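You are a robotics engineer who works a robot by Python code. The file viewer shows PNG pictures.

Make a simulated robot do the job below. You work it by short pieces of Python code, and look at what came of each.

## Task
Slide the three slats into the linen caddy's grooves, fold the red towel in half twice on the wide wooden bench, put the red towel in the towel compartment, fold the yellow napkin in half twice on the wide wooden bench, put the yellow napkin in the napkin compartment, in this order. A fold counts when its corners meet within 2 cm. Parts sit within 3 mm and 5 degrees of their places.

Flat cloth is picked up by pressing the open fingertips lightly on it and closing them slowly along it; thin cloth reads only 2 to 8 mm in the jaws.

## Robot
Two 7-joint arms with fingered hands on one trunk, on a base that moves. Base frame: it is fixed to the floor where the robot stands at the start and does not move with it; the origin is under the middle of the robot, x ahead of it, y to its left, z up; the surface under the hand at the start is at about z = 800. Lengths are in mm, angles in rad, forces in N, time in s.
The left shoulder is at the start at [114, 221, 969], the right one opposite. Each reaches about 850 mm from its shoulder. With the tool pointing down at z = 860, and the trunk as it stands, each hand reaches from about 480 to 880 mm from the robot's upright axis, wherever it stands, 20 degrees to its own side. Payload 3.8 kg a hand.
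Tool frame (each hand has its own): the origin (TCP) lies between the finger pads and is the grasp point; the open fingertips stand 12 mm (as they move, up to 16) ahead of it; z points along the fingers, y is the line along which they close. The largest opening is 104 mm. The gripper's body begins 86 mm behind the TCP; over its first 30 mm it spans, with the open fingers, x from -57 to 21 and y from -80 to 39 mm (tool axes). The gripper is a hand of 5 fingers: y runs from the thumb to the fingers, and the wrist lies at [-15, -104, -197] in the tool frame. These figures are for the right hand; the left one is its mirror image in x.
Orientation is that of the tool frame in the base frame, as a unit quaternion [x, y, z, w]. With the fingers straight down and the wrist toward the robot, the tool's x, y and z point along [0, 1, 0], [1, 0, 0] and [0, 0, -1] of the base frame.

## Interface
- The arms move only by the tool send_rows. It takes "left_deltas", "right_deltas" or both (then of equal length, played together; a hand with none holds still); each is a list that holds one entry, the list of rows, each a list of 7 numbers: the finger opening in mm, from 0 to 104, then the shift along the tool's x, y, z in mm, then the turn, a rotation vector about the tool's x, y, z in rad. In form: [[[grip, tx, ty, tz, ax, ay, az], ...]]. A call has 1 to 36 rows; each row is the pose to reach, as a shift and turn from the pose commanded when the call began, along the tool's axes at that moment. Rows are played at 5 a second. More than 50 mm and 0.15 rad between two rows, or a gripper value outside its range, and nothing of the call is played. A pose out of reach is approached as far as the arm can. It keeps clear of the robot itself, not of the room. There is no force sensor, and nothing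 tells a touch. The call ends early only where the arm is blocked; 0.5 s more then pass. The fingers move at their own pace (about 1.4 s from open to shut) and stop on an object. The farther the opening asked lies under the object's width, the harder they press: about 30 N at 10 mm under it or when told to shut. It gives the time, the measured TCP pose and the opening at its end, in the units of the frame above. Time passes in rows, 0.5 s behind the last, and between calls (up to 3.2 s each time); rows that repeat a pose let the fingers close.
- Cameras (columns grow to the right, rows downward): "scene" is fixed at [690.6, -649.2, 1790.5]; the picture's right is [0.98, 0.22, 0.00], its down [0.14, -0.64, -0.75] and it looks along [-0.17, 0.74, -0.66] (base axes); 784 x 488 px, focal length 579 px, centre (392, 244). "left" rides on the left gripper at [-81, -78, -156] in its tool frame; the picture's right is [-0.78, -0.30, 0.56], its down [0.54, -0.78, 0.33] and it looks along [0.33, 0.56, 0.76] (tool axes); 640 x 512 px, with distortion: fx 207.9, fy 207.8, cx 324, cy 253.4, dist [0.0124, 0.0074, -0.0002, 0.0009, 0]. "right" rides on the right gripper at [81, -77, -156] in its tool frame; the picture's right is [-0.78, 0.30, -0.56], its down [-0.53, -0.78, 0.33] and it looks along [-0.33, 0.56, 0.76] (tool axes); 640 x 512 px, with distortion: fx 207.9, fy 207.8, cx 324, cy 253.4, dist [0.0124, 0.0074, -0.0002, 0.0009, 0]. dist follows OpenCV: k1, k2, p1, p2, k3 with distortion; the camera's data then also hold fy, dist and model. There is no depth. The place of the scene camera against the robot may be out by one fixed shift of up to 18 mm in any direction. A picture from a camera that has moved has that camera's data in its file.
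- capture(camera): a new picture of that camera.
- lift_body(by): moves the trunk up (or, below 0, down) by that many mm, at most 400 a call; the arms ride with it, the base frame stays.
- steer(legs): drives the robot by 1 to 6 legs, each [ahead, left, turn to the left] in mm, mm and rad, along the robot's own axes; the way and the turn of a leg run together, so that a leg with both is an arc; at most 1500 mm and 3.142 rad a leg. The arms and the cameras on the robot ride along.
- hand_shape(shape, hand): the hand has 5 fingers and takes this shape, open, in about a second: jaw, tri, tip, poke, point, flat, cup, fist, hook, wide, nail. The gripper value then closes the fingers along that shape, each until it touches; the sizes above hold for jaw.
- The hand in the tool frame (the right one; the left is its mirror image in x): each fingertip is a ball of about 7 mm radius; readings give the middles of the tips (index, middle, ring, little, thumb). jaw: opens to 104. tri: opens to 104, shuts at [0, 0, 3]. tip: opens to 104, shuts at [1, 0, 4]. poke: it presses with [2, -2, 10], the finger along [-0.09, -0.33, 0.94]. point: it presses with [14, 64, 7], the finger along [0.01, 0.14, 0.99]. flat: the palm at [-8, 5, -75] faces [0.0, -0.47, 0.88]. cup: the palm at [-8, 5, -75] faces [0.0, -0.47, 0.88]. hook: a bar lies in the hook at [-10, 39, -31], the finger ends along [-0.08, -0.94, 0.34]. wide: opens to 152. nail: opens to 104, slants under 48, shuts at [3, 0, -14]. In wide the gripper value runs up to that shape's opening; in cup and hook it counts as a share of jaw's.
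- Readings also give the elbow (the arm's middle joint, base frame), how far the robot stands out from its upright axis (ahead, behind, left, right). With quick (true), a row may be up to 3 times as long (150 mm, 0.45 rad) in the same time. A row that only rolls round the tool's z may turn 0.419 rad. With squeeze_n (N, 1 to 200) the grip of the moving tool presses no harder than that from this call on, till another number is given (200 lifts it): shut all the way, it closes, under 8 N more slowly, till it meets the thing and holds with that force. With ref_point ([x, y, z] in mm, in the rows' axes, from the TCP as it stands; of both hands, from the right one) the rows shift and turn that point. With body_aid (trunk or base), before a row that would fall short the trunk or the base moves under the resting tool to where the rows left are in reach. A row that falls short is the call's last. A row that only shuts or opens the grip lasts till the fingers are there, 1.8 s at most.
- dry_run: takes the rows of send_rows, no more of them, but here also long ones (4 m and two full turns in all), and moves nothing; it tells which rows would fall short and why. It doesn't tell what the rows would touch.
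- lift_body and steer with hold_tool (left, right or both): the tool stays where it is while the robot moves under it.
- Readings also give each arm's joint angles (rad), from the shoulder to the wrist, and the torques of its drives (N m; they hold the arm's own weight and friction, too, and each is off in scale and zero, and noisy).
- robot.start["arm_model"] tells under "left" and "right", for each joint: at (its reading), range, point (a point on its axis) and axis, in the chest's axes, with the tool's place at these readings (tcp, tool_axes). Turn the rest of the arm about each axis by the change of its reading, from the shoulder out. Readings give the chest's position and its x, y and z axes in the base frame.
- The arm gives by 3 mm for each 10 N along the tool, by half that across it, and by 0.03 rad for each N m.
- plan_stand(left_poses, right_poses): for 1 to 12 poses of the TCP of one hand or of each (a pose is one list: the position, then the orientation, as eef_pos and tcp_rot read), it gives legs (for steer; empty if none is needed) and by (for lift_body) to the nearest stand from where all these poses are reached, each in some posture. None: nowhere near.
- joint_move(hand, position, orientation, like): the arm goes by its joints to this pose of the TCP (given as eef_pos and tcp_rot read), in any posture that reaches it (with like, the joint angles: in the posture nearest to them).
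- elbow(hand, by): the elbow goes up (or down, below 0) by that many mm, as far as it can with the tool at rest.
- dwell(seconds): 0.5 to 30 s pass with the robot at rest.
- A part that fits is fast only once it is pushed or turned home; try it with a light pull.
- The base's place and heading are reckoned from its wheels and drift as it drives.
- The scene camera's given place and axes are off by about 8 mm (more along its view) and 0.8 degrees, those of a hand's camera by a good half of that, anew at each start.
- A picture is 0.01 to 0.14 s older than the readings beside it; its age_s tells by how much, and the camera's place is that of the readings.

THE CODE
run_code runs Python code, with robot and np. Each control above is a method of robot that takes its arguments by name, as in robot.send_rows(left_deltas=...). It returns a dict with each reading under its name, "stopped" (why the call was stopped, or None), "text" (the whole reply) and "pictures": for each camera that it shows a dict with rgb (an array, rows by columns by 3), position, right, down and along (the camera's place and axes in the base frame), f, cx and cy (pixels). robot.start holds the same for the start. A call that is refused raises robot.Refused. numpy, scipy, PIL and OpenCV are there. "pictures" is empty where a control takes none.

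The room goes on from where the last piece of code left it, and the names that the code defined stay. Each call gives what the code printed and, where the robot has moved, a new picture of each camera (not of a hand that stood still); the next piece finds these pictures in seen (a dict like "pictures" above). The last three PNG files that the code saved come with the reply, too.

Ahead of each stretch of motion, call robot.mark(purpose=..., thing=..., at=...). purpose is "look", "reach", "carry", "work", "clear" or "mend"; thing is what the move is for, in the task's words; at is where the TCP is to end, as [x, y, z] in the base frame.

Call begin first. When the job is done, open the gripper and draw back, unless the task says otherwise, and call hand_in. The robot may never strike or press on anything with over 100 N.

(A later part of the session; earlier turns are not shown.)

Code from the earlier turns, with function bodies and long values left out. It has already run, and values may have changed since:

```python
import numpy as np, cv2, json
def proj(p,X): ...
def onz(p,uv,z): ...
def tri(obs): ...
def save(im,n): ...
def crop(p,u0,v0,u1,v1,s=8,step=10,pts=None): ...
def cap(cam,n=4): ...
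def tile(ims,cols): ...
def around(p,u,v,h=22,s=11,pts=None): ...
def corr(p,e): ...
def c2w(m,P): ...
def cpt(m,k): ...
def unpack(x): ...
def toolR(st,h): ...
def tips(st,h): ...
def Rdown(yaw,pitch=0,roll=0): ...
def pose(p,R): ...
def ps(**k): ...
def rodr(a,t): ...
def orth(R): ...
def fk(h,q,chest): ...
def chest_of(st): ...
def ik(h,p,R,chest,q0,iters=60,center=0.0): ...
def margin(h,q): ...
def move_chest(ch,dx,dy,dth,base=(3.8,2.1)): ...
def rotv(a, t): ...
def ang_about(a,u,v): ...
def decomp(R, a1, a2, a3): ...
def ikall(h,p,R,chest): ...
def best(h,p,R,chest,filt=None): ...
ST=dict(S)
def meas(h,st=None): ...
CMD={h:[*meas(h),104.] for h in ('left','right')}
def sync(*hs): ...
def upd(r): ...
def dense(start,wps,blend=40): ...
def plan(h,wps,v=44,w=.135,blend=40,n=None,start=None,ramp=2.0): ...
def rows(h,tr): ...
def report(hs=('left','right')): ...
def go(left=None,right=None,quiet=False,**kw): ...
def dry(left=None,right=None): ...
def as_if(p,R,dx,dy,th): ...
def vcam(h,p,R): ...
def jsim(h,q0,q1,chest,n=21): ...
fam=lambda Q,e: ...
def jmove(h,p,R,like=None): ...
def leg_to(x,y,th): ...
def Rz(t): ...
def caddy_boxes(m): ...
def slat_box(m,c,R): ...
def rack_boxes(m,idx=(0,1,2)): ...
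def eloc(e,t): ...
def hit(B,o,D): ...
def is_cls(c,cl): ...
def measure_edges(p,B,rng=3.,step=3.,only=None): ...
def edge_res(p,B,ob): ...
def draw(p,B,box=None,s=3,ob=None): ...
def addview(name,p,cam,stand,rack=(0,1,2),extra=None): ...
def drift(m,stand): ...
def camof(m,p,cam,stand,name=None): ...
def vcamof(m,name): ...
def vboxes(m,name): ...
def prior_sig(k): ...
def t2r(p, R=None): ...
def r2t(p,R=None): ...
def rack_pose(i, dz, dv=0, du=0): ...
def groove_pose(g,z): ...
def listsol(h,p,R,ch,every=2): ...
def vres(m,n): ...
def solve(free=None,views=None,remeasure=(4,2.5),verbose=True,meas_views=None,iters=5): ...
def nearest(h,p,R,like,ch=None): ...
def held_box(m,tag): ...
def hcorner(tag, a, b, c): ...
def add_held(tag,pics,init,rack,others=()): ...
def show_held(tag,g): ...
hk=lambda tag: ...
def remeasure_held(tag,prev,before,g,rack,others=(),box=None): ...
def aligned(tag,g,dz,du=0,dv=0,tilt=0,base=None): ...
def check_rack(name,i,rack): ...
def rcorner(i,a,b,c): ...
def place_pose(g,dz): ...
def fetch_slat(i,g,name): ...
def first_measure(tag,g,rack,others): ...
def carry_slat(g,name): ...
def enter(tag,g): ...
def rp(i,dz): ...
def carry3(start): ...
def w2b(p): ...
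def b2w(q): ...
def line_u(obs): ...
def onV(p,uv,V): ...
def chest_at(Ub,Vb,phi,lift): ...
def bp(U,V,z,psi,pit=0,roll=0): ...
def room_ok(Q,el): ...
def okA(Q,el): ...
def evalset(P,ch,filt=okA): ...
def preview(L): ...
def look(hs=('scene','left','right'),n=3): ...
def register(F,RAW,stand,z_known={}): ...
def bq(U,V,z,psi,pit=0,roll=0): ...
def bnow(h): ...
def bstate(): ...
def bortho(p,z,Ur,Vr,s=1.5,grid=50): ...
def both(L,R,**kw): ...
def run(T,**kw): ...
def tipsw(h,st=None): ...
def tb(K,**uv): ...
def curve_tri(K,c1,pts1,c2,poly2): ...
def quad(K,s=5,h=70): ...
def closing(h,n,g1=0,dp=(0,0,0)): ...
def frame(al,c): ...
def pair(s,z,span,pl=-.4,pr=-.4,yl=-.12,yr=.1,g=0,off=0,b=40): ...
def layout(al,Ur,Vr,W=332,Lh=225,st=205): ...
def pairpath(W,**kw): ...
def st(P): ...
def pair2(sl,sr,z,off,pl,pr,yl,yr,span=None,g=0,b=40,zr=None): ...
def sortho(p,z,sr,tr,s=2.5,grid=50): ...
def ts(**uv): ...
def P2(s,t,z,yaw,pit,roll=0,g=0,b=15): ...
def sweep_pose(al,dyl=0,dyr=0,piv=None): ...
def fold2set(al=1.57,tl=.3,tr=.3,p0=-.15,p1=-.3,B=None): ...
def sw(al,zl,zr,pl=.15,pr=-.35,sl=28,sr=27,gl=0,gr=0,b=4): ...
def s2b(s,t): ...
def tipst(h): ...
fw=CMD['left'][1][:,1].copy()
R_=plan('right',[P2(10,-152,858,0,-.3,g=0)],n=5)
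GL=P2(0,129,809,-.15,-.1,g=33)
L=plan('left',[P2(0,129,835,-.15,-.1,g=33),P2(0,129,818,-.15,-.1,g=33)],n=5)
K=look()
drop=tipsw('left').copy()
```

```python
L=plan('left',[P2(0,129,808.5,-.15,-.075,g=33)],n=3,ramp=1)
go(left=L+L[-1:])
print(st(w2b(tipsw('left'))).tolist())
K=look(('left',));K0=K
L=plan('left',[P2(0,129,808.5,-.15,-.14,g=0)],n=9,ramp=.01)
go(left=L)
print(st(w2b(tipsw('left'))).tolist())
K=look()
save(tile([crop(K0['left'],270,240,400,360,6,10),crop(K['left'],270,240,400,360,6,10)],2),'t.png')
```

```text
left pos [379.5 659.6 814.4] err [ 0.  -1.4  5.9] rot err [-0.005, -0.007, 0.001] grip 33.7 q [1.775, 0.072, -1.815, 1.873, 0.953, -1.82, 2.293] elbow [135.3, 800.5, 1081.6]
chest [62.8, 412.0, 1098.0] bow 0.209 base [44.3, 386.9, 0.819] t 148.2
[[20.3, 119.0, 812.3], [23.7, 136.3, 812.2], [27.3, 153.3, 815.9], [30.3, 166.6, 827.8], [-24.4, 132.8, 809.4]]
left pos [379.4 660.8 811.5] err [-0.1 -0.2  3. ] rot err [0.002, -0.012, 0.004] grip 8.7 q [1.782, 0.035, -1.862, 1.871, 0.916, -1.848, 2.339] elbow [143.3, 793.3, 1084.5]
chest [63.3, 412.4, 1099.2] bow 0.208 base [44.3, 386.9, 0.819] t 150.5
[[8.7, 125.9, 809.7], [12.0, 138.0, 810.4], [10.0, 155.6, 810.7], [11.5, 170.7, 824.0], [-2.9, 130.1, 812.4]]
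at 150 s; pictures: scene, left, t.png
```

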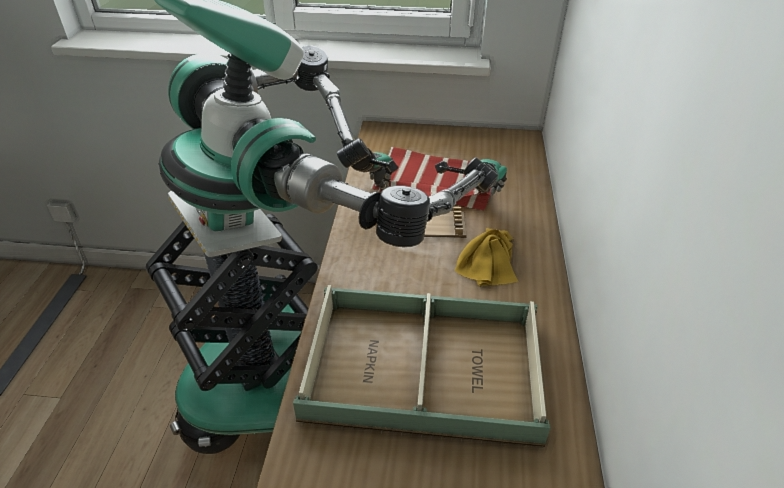

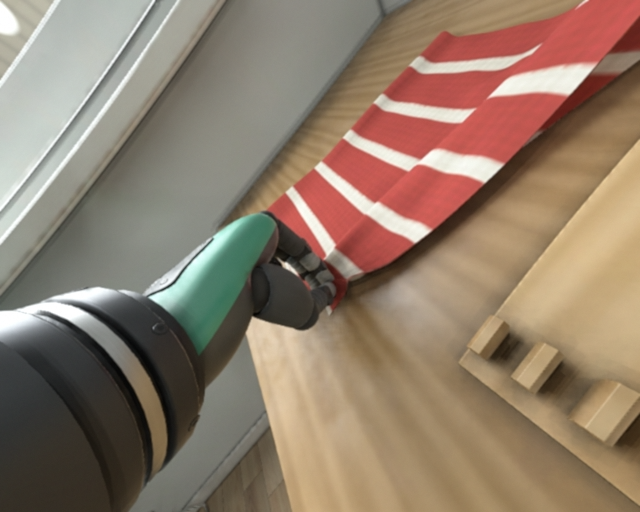

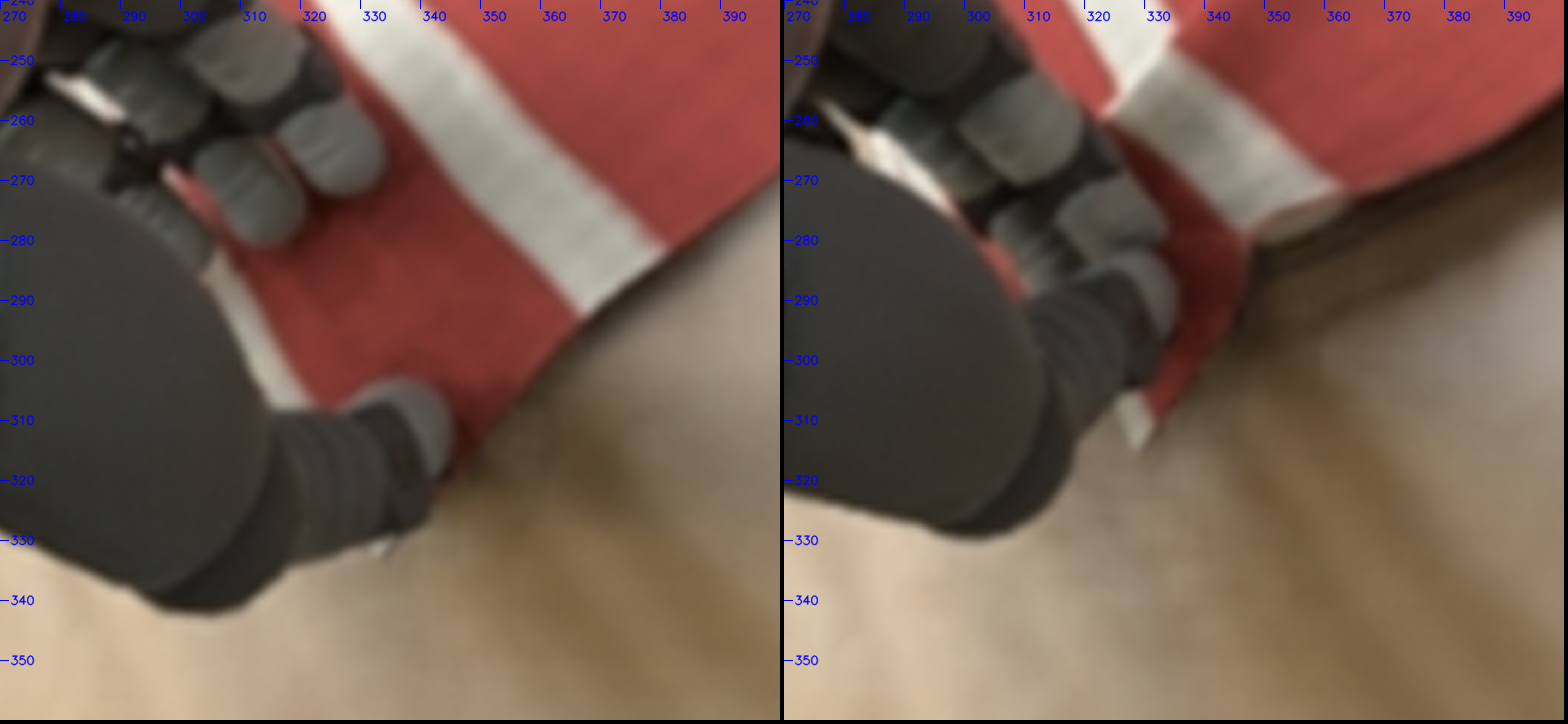

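```python
L=plan('left',[P2(10,134,852,-.15,-.15,g=0)],n=5)
run(dict(left=L))
K=look()
for h in ('left','right'):print(h,st(w2b(r2t(meas(h)[0]))),st(w2b(tipsw(h))).tolist())
save(tile([crop(K['left'],270,240,400,360,6,10),crop(K['right'],0,100,260,340,3,20)],2),'t.png')
save(tile([sortho(K[c],803,(-60,260),(-220,220),2) for c in ('left','right')],2),'o.png')
```

```text
left pos [377.3 671.  852.9] err [ 1.6 -0.5  0.9] rot err [0.001, -0.006, 0.005] grip 1.1 q [1.915, 0.072, -1.831, 1.929, 1.031, -1.847, 2.323] elbow [134.4, 799.0, 1120.7]
chest [64.3, 412.3, 1098.5] bow 0.21 base [44.3, 386.9, 0.819] t 152.0
left [  9.7 132.4 852.9] [[20.6, 125.3, 850.8], [15.5, 143.5, 851.2], [16.2, 159.3, 852.1], [18.7, 175.0, 865.1], [9.7, 130.8, 853.3]]
right [  11.6 -152.1  858.1] [[20.0, -144.6, 856.6], [19.0, -164.8, 857.4], [12.3, -179.6, 857.0], [10.3, -193.9, 870.8], [12.0, -152.3, 859.4]]
at 153 s; pictures: scene, left, t.png, o.png
```

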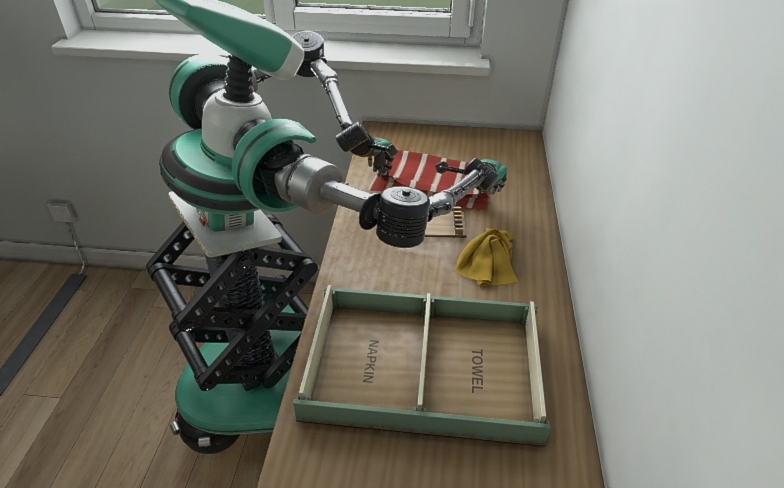

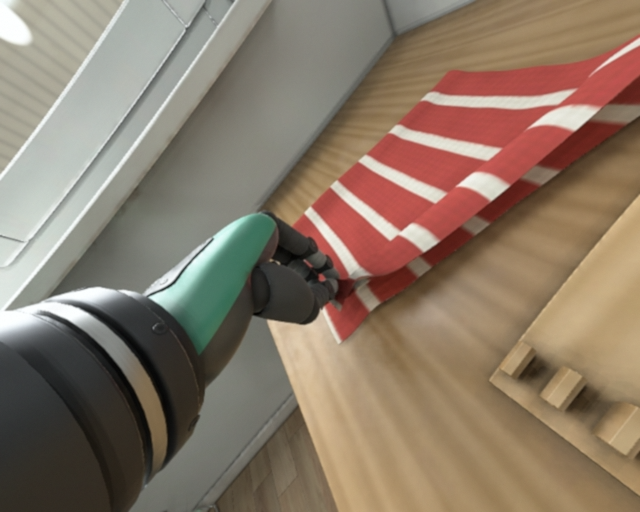

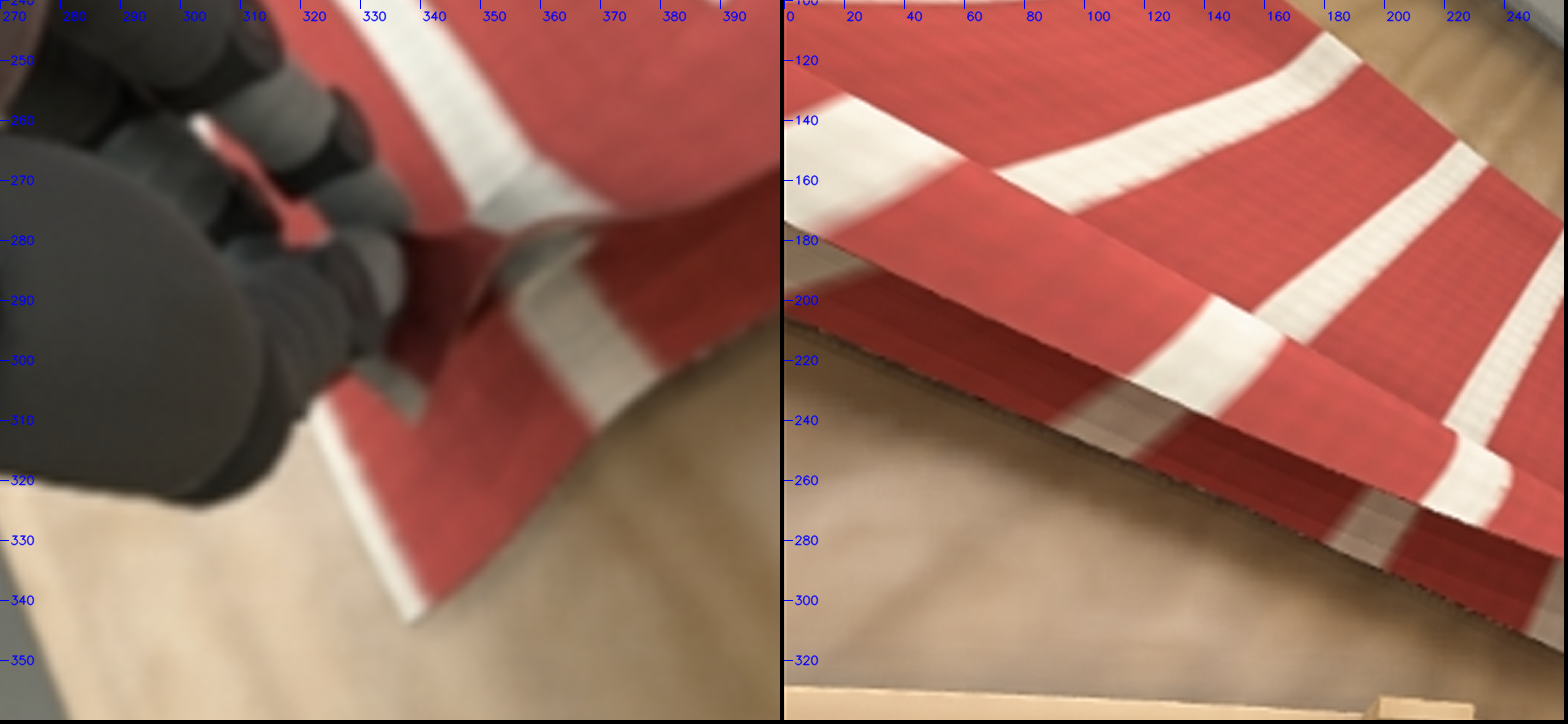

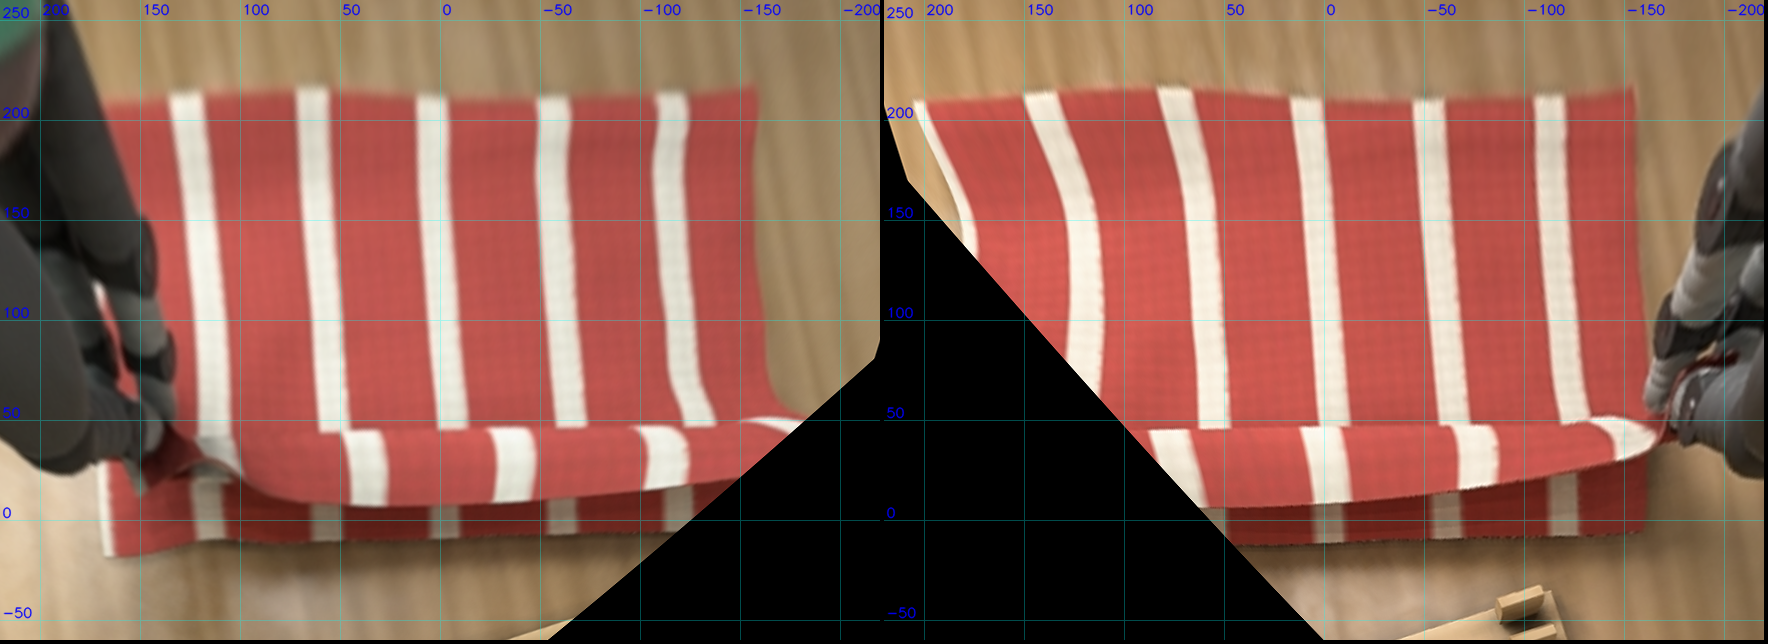

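```python
def stripe_pts(c,z=803,sr=(-60,260),tr=(-220,220)): return sortho(K[c],z,sr,tr,3)
save(crop(K['left'],280,40,640,360,3,20),'l.png');save(crop(K['right'],0,20,340,350,3,20),'r.png')
```

```text
at 153 s; pictures: l.png, r.png
```

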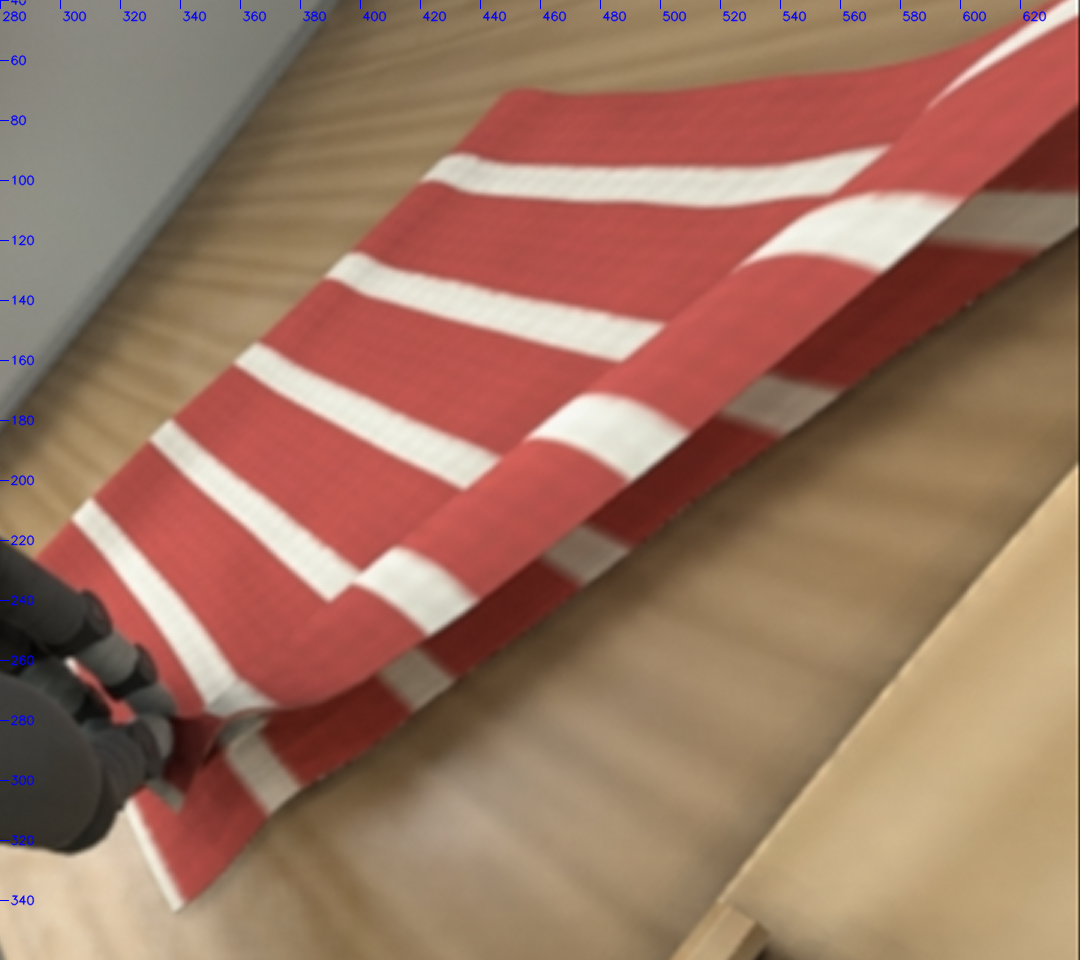

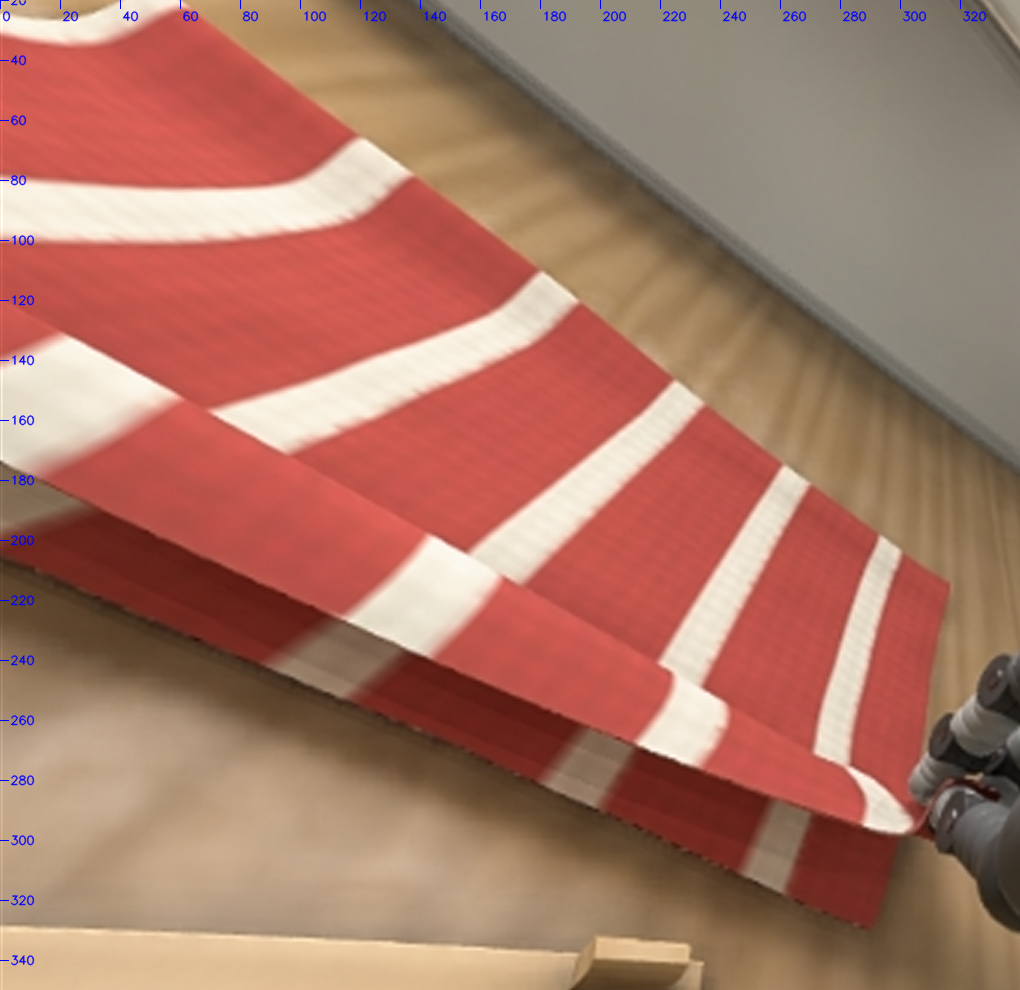

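```python
for a,b in [((307,209.5),(129,71.5)),((333.5,183),(186.5,115)),((362,157.5),(229.5,150.5)),((393.5,128),(265.5,177.5)),((426,95.5),(296.5,200.5))]: print('crest',ts(left=a,right=b))
print('free3',ts(left=(482,229),right=(104,247)),'free4',ts(left=(550,177.5),right=(190,285.5)),'free5',ts(left=(636,118),right=(255,315)))
Ab=w2b(onz(K['left'],(339,344.5),801.5));Bb=w2b(onz(K['right'],(291,329.5),801.5));print(st(Ab),st(Bb))
d=(Ab-Bb)[:2];AL=float(np.arctan2(-d[0],d[1]));c0,n0,t0_=frame(AL,((Ab+Bb)/2)[:2]);print(AL,c0)
for h in ('left','right'):print(h,st(w2b(r2t(CMD[h][0]))))
def PP(sl,sr,zl,zr,pl,pr,yl,yr,tl=130,tr=-156,b=30): return P2(sl,tl,zl,yl,pl,b=b),P2(sr,tr,zr,yr,pr,b=b)
W=[PP(100,100,962,962,-.35,-.4,-.3,-.1),PP(172,172,1003,1005,-.45,-.45,-.35,-.15,b=15),PP(198,198,986,988,-.5,-.5,-.35,-.15)]
T=pairpath(W,v=22);print(len(T['left']))
print(robot.dry_run(**{h+'_deltas':[rows(h,T[h])] for h in T})['text'][:200])
for w in W: print([w2b(r2t(x[0])).round() for x in w],[round(best(h,*x[:2],chest_of(ST),okA)[0],2) for h,x in zip(('left','right'),w)])
```

```text
crest ([183.4, 122.4, 820.0], np.float64(0.1))
crest ([191.1, 64.1, 816.8], np.float64(0.1))
crest ([198.5, 6.4, 809.7], np.float64(0.2))
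crest ([197.4, -52.3, 810.1], np.float64(0.2))
crest ([200.8, -110.1, 809.2], np.float64(0.1))
free3 ([-8.8, -2.4, 802.0], np.float64(0.8)) free4 ([-6.7, -61.8, 801.5], np.float64(1.3)) free5 ([-2.7, -122.8, 795.8], np.float64(0.8))
[-18.6 167.8 801.5] [  -3.8 -160.8  801.5]
1.3952591323745005 [234.46 580.53]
left [ 27.  129.4 852. ]
right [  14.2 -156.3  858. ]
14
every row is in reach
left fingertips at the last pose, as now bent (base frame): [[400.0, 849.0, 988.0], [380.0, 849.0, 986.0], [363.0, 854.0, 986.0], [348.0, 856.0, 999.0], [391.0, 839.0, 988.0]]
ri
[array([124., 702., 962.]), array([406., 652., 962.])] [np.float64(0.46), np.float64(0.92)]
[array([ 136.,  773., 1003.]), array([ 418.,  723., 1005.])] [np.float64(0.48), np.float64(1.0)]
[array([141., 798., 986.]), array([423., 748., 988.])] [np.float64(0.46), np.float64(0.93)]
at 153 s; pictures: scene
```

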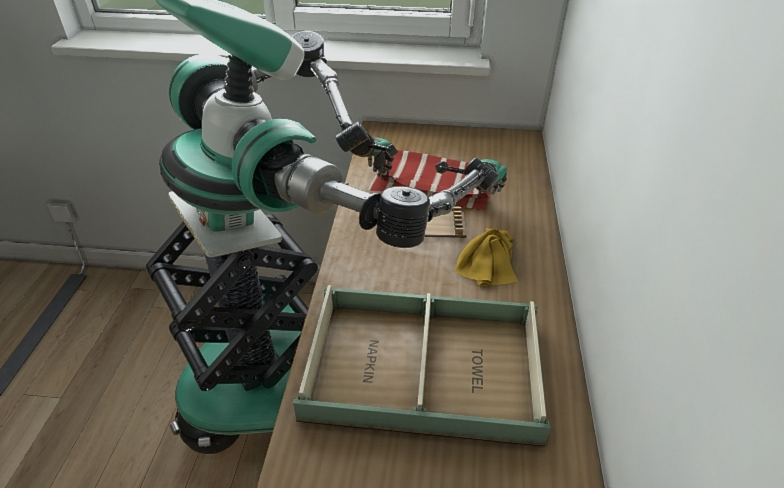

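```python
W=[PP(103,95,952,960,-.35,-.4,-.3,-.1),PP(176,172,986,999,-.45,-.45,-.35,-.15,b=15),PP(203,201,970,983,-.5,-.5,-.35,-.15)]
T=pairpath(W,v=22);run(T)
K=look()
save(tile([sortho(K[c],803,(-60,300),(-220,220),2) for c in ('left','right')],2),'o.png')
save(crop(K['scene'],340,80,540,240,6,20),'s.png')
```

```text
left pos [388.5 846.6 971.9] err [-0.7 -0.4  1.9] rot err [-0.004, -0.003, -0.002] grip 0.0 q [2.234, 0.436, -1.988, 2.026, 0.764, -1.597, 1.983] elbow [31.2, 843.5, 1200.8]
right pos [674.6 823.4 981.4] err [ 0.4  1.2 -1.6] rot err [0.004, -0.001, -0.002] grip 0.5 q [1.997, 0.768, -1.869, 1.312, 1.794, -0.323, -0.037] elbow [539.9, 326.3, 1132.6]
chest [62.4, 412.5, 1098.5] bow 0.207 base [44.3, 386.9, 0.819] t 155.8
at 156 s; pictures: scene, right, left, o.png, s.png
```

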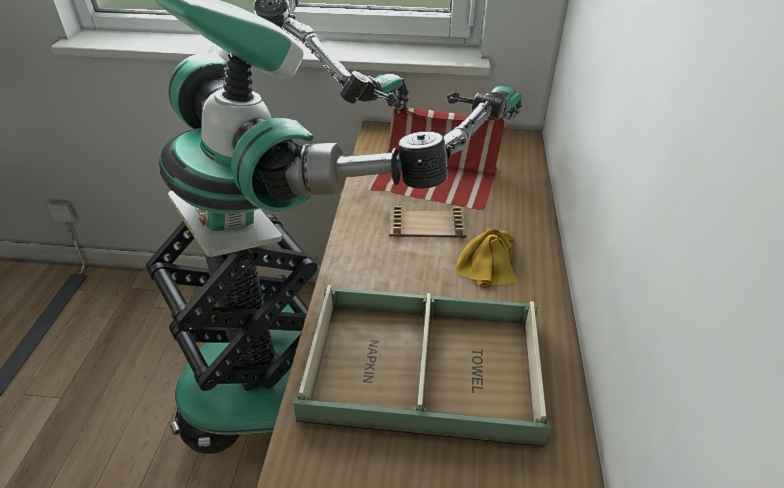

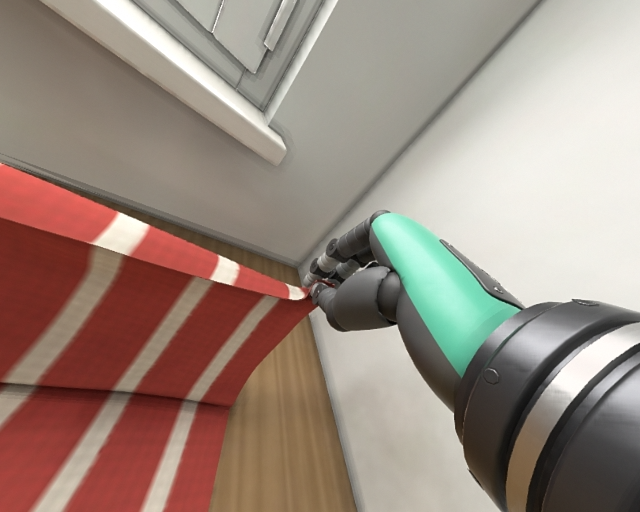

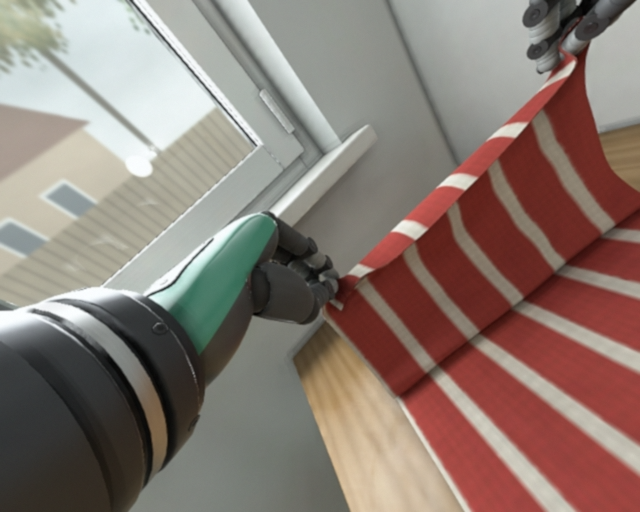

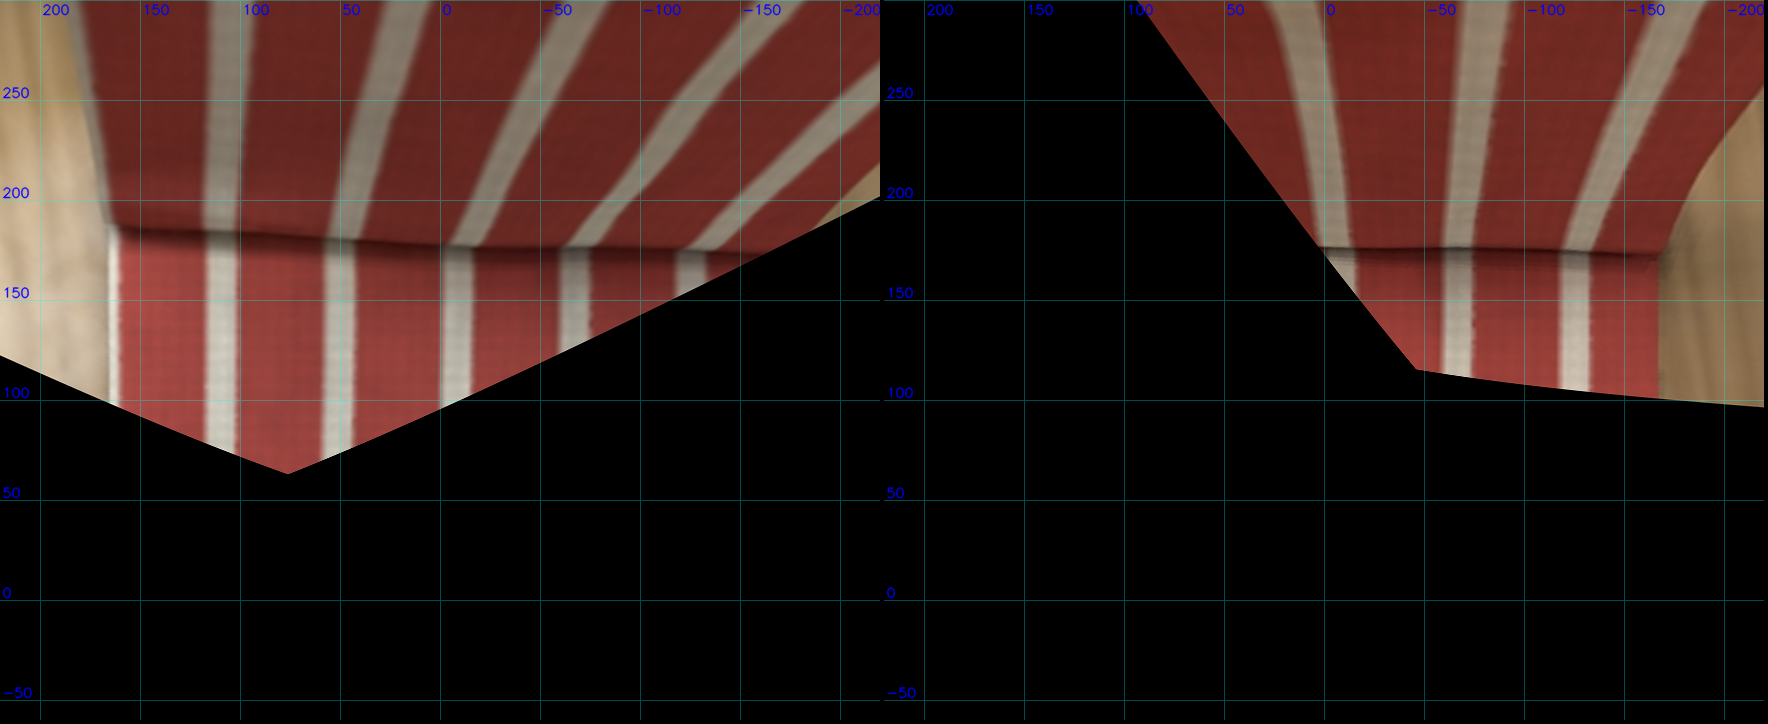

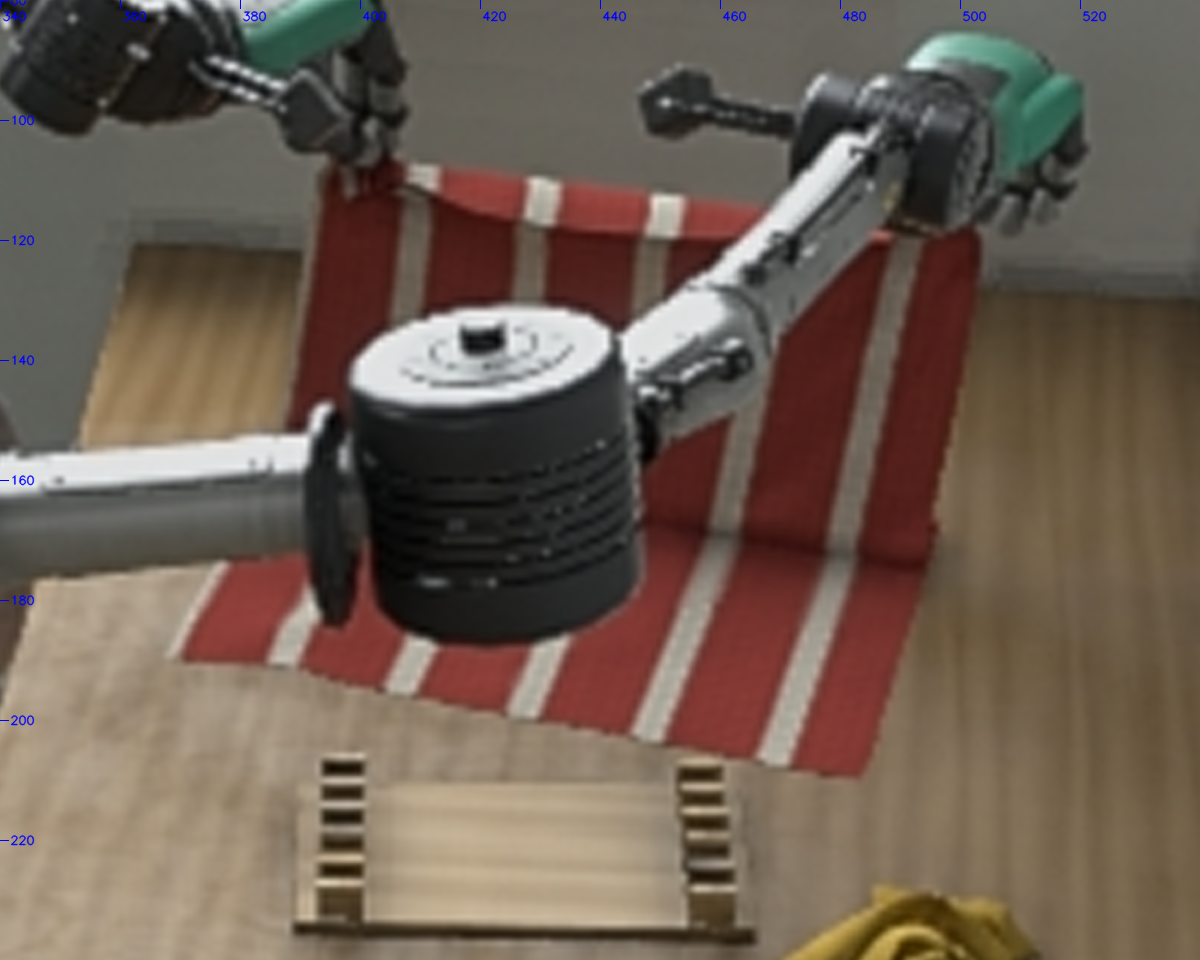

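```python
W=[PP(222,222,1018,1033,-.5,-.5,-.35,-.15,b=12),PP(250,250,1008,1023,-.55,-.52,-.35,-.15,b=12),PP(246,246,984,999,-.55,-.52,-.35,-.15)]
T=pairpath(W,v=16);run(T)
K=look()
save(tile([sortho(K[c],803,(-60,300),(-220,220),2) for c in ('left','right')],2),'o.png')
save(crop(K['scene'],340,80,540,240,6,20),'s.png')
```

```text
left pos [393.2 889.  983.4] err [ 0.5 -0.9 -0.6] rot err [-0.001, -0.004, -0.001] grip 0.0 q [2.248, 0.496, -2.016, 1.979, 0.693, -1.531, 1.923] elbow [16.2, 848.8, 1202.4]
right pos [678.  869.2 998.1] err [ 0.3  2.2 -0.9] rot err [0.001, 0.001, -0.002] grip 0.5 q [1.951, 0.613, -1.784, 1.1, 1.892, -0.372, -0.155] elbow [529.8, 372.7, 1123.0]
chest [64.0, 413.7, 1096.9] bow 0.211 base [44.3, 386.9, 0.819] t 158.6
at 159 s; pictures: scene, right, left, o.png, s.png
```

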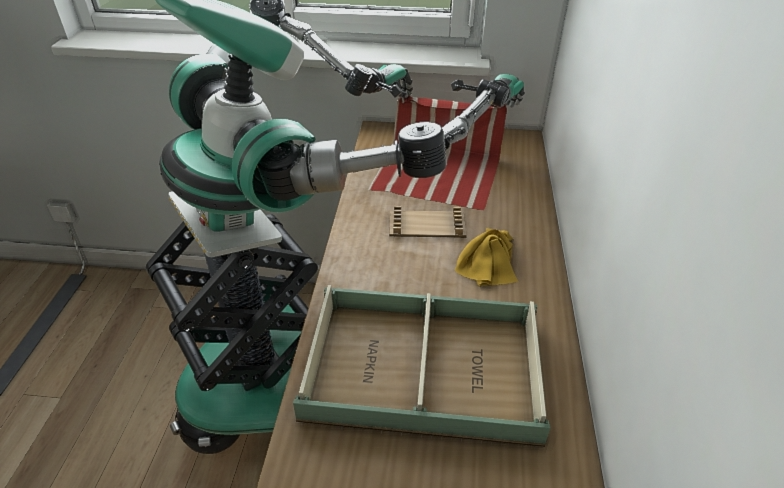

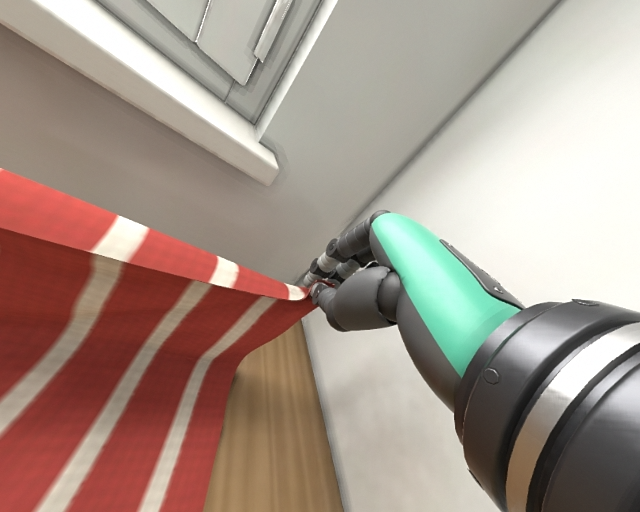

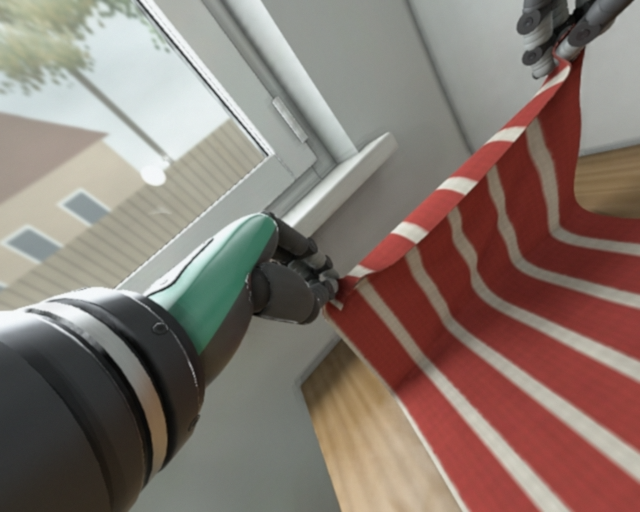

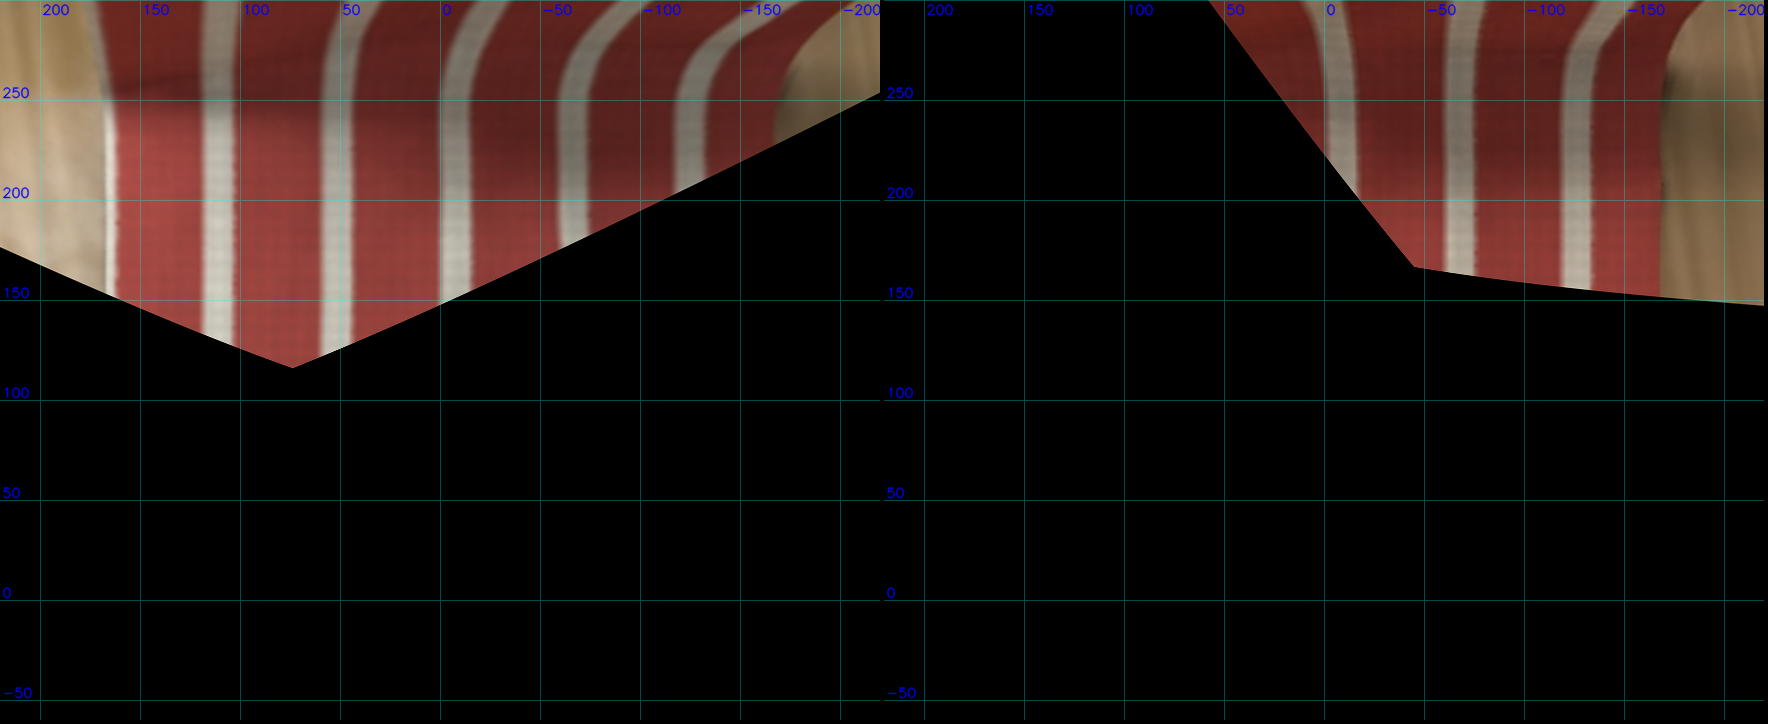

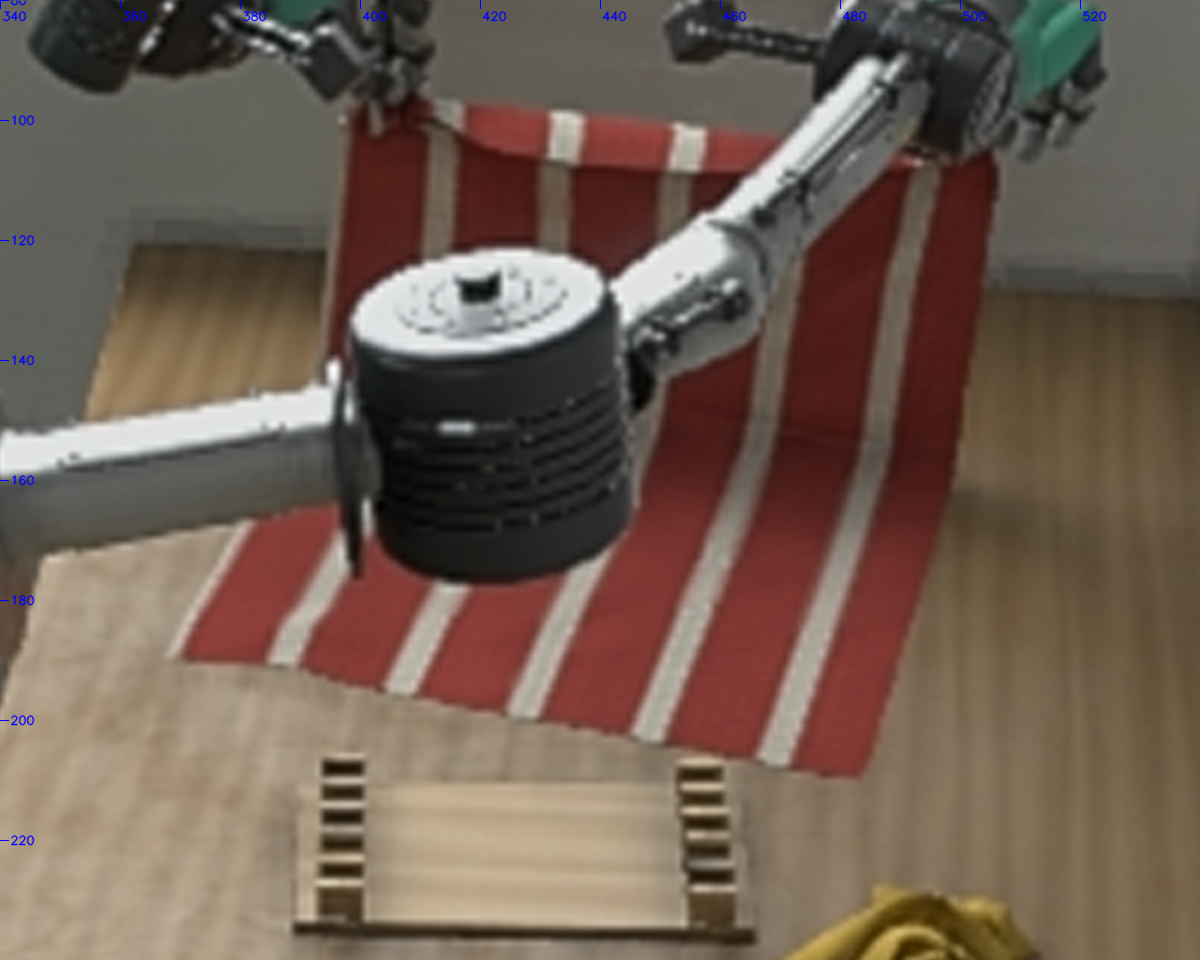

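```python
W=[PP(205,200,988,1002,-.5,-.5,-.35,-.15,b=25),PP(135,125,958,970,-.4,-.45,-.3,-.1,b=40),PP(66,52,868,872,-.2,-.35,-.18,0)]
T=pairpath(W,v=20);run(T)
K=look()
save(tile([sortho(K[c],803,(-60,300),(-220,220),2) for c in ('left','right')],2),'o.png')
save(crop(K['left'],280,40,640,400,3,20),'l.png');save(crop(K['right'],0,40,340,400,3,20),'r.png')
```

```text
left pos [379.2 710.1 867.5] err [ 0.9 -0.3 -0.5] rot err [0.002, -0.003, 0.006] grip 0.0 q [2.0, 0.122, -1.888, 1.929, 1.042, -1.794, 2.293] elbow [119.9, 808.6, 1146.5]
right pos [660.4 674.7 872.6] err [-1.9  1.   0.6] rot err [0.004, 0.002, -0.003] grip 0.5 q [1.791, 1.176, -1.789, 1.613, 2.07, -0.424, -0.592] elbow [531.7, 213.5, 1088.3]
chest [62.2, 412.0, 1100.3] bow 0.206 base [44.2, 386.8, 0.819] t 162.6
at 163 s; pictures: scene, right, left, o.png, l.png, r.png
```

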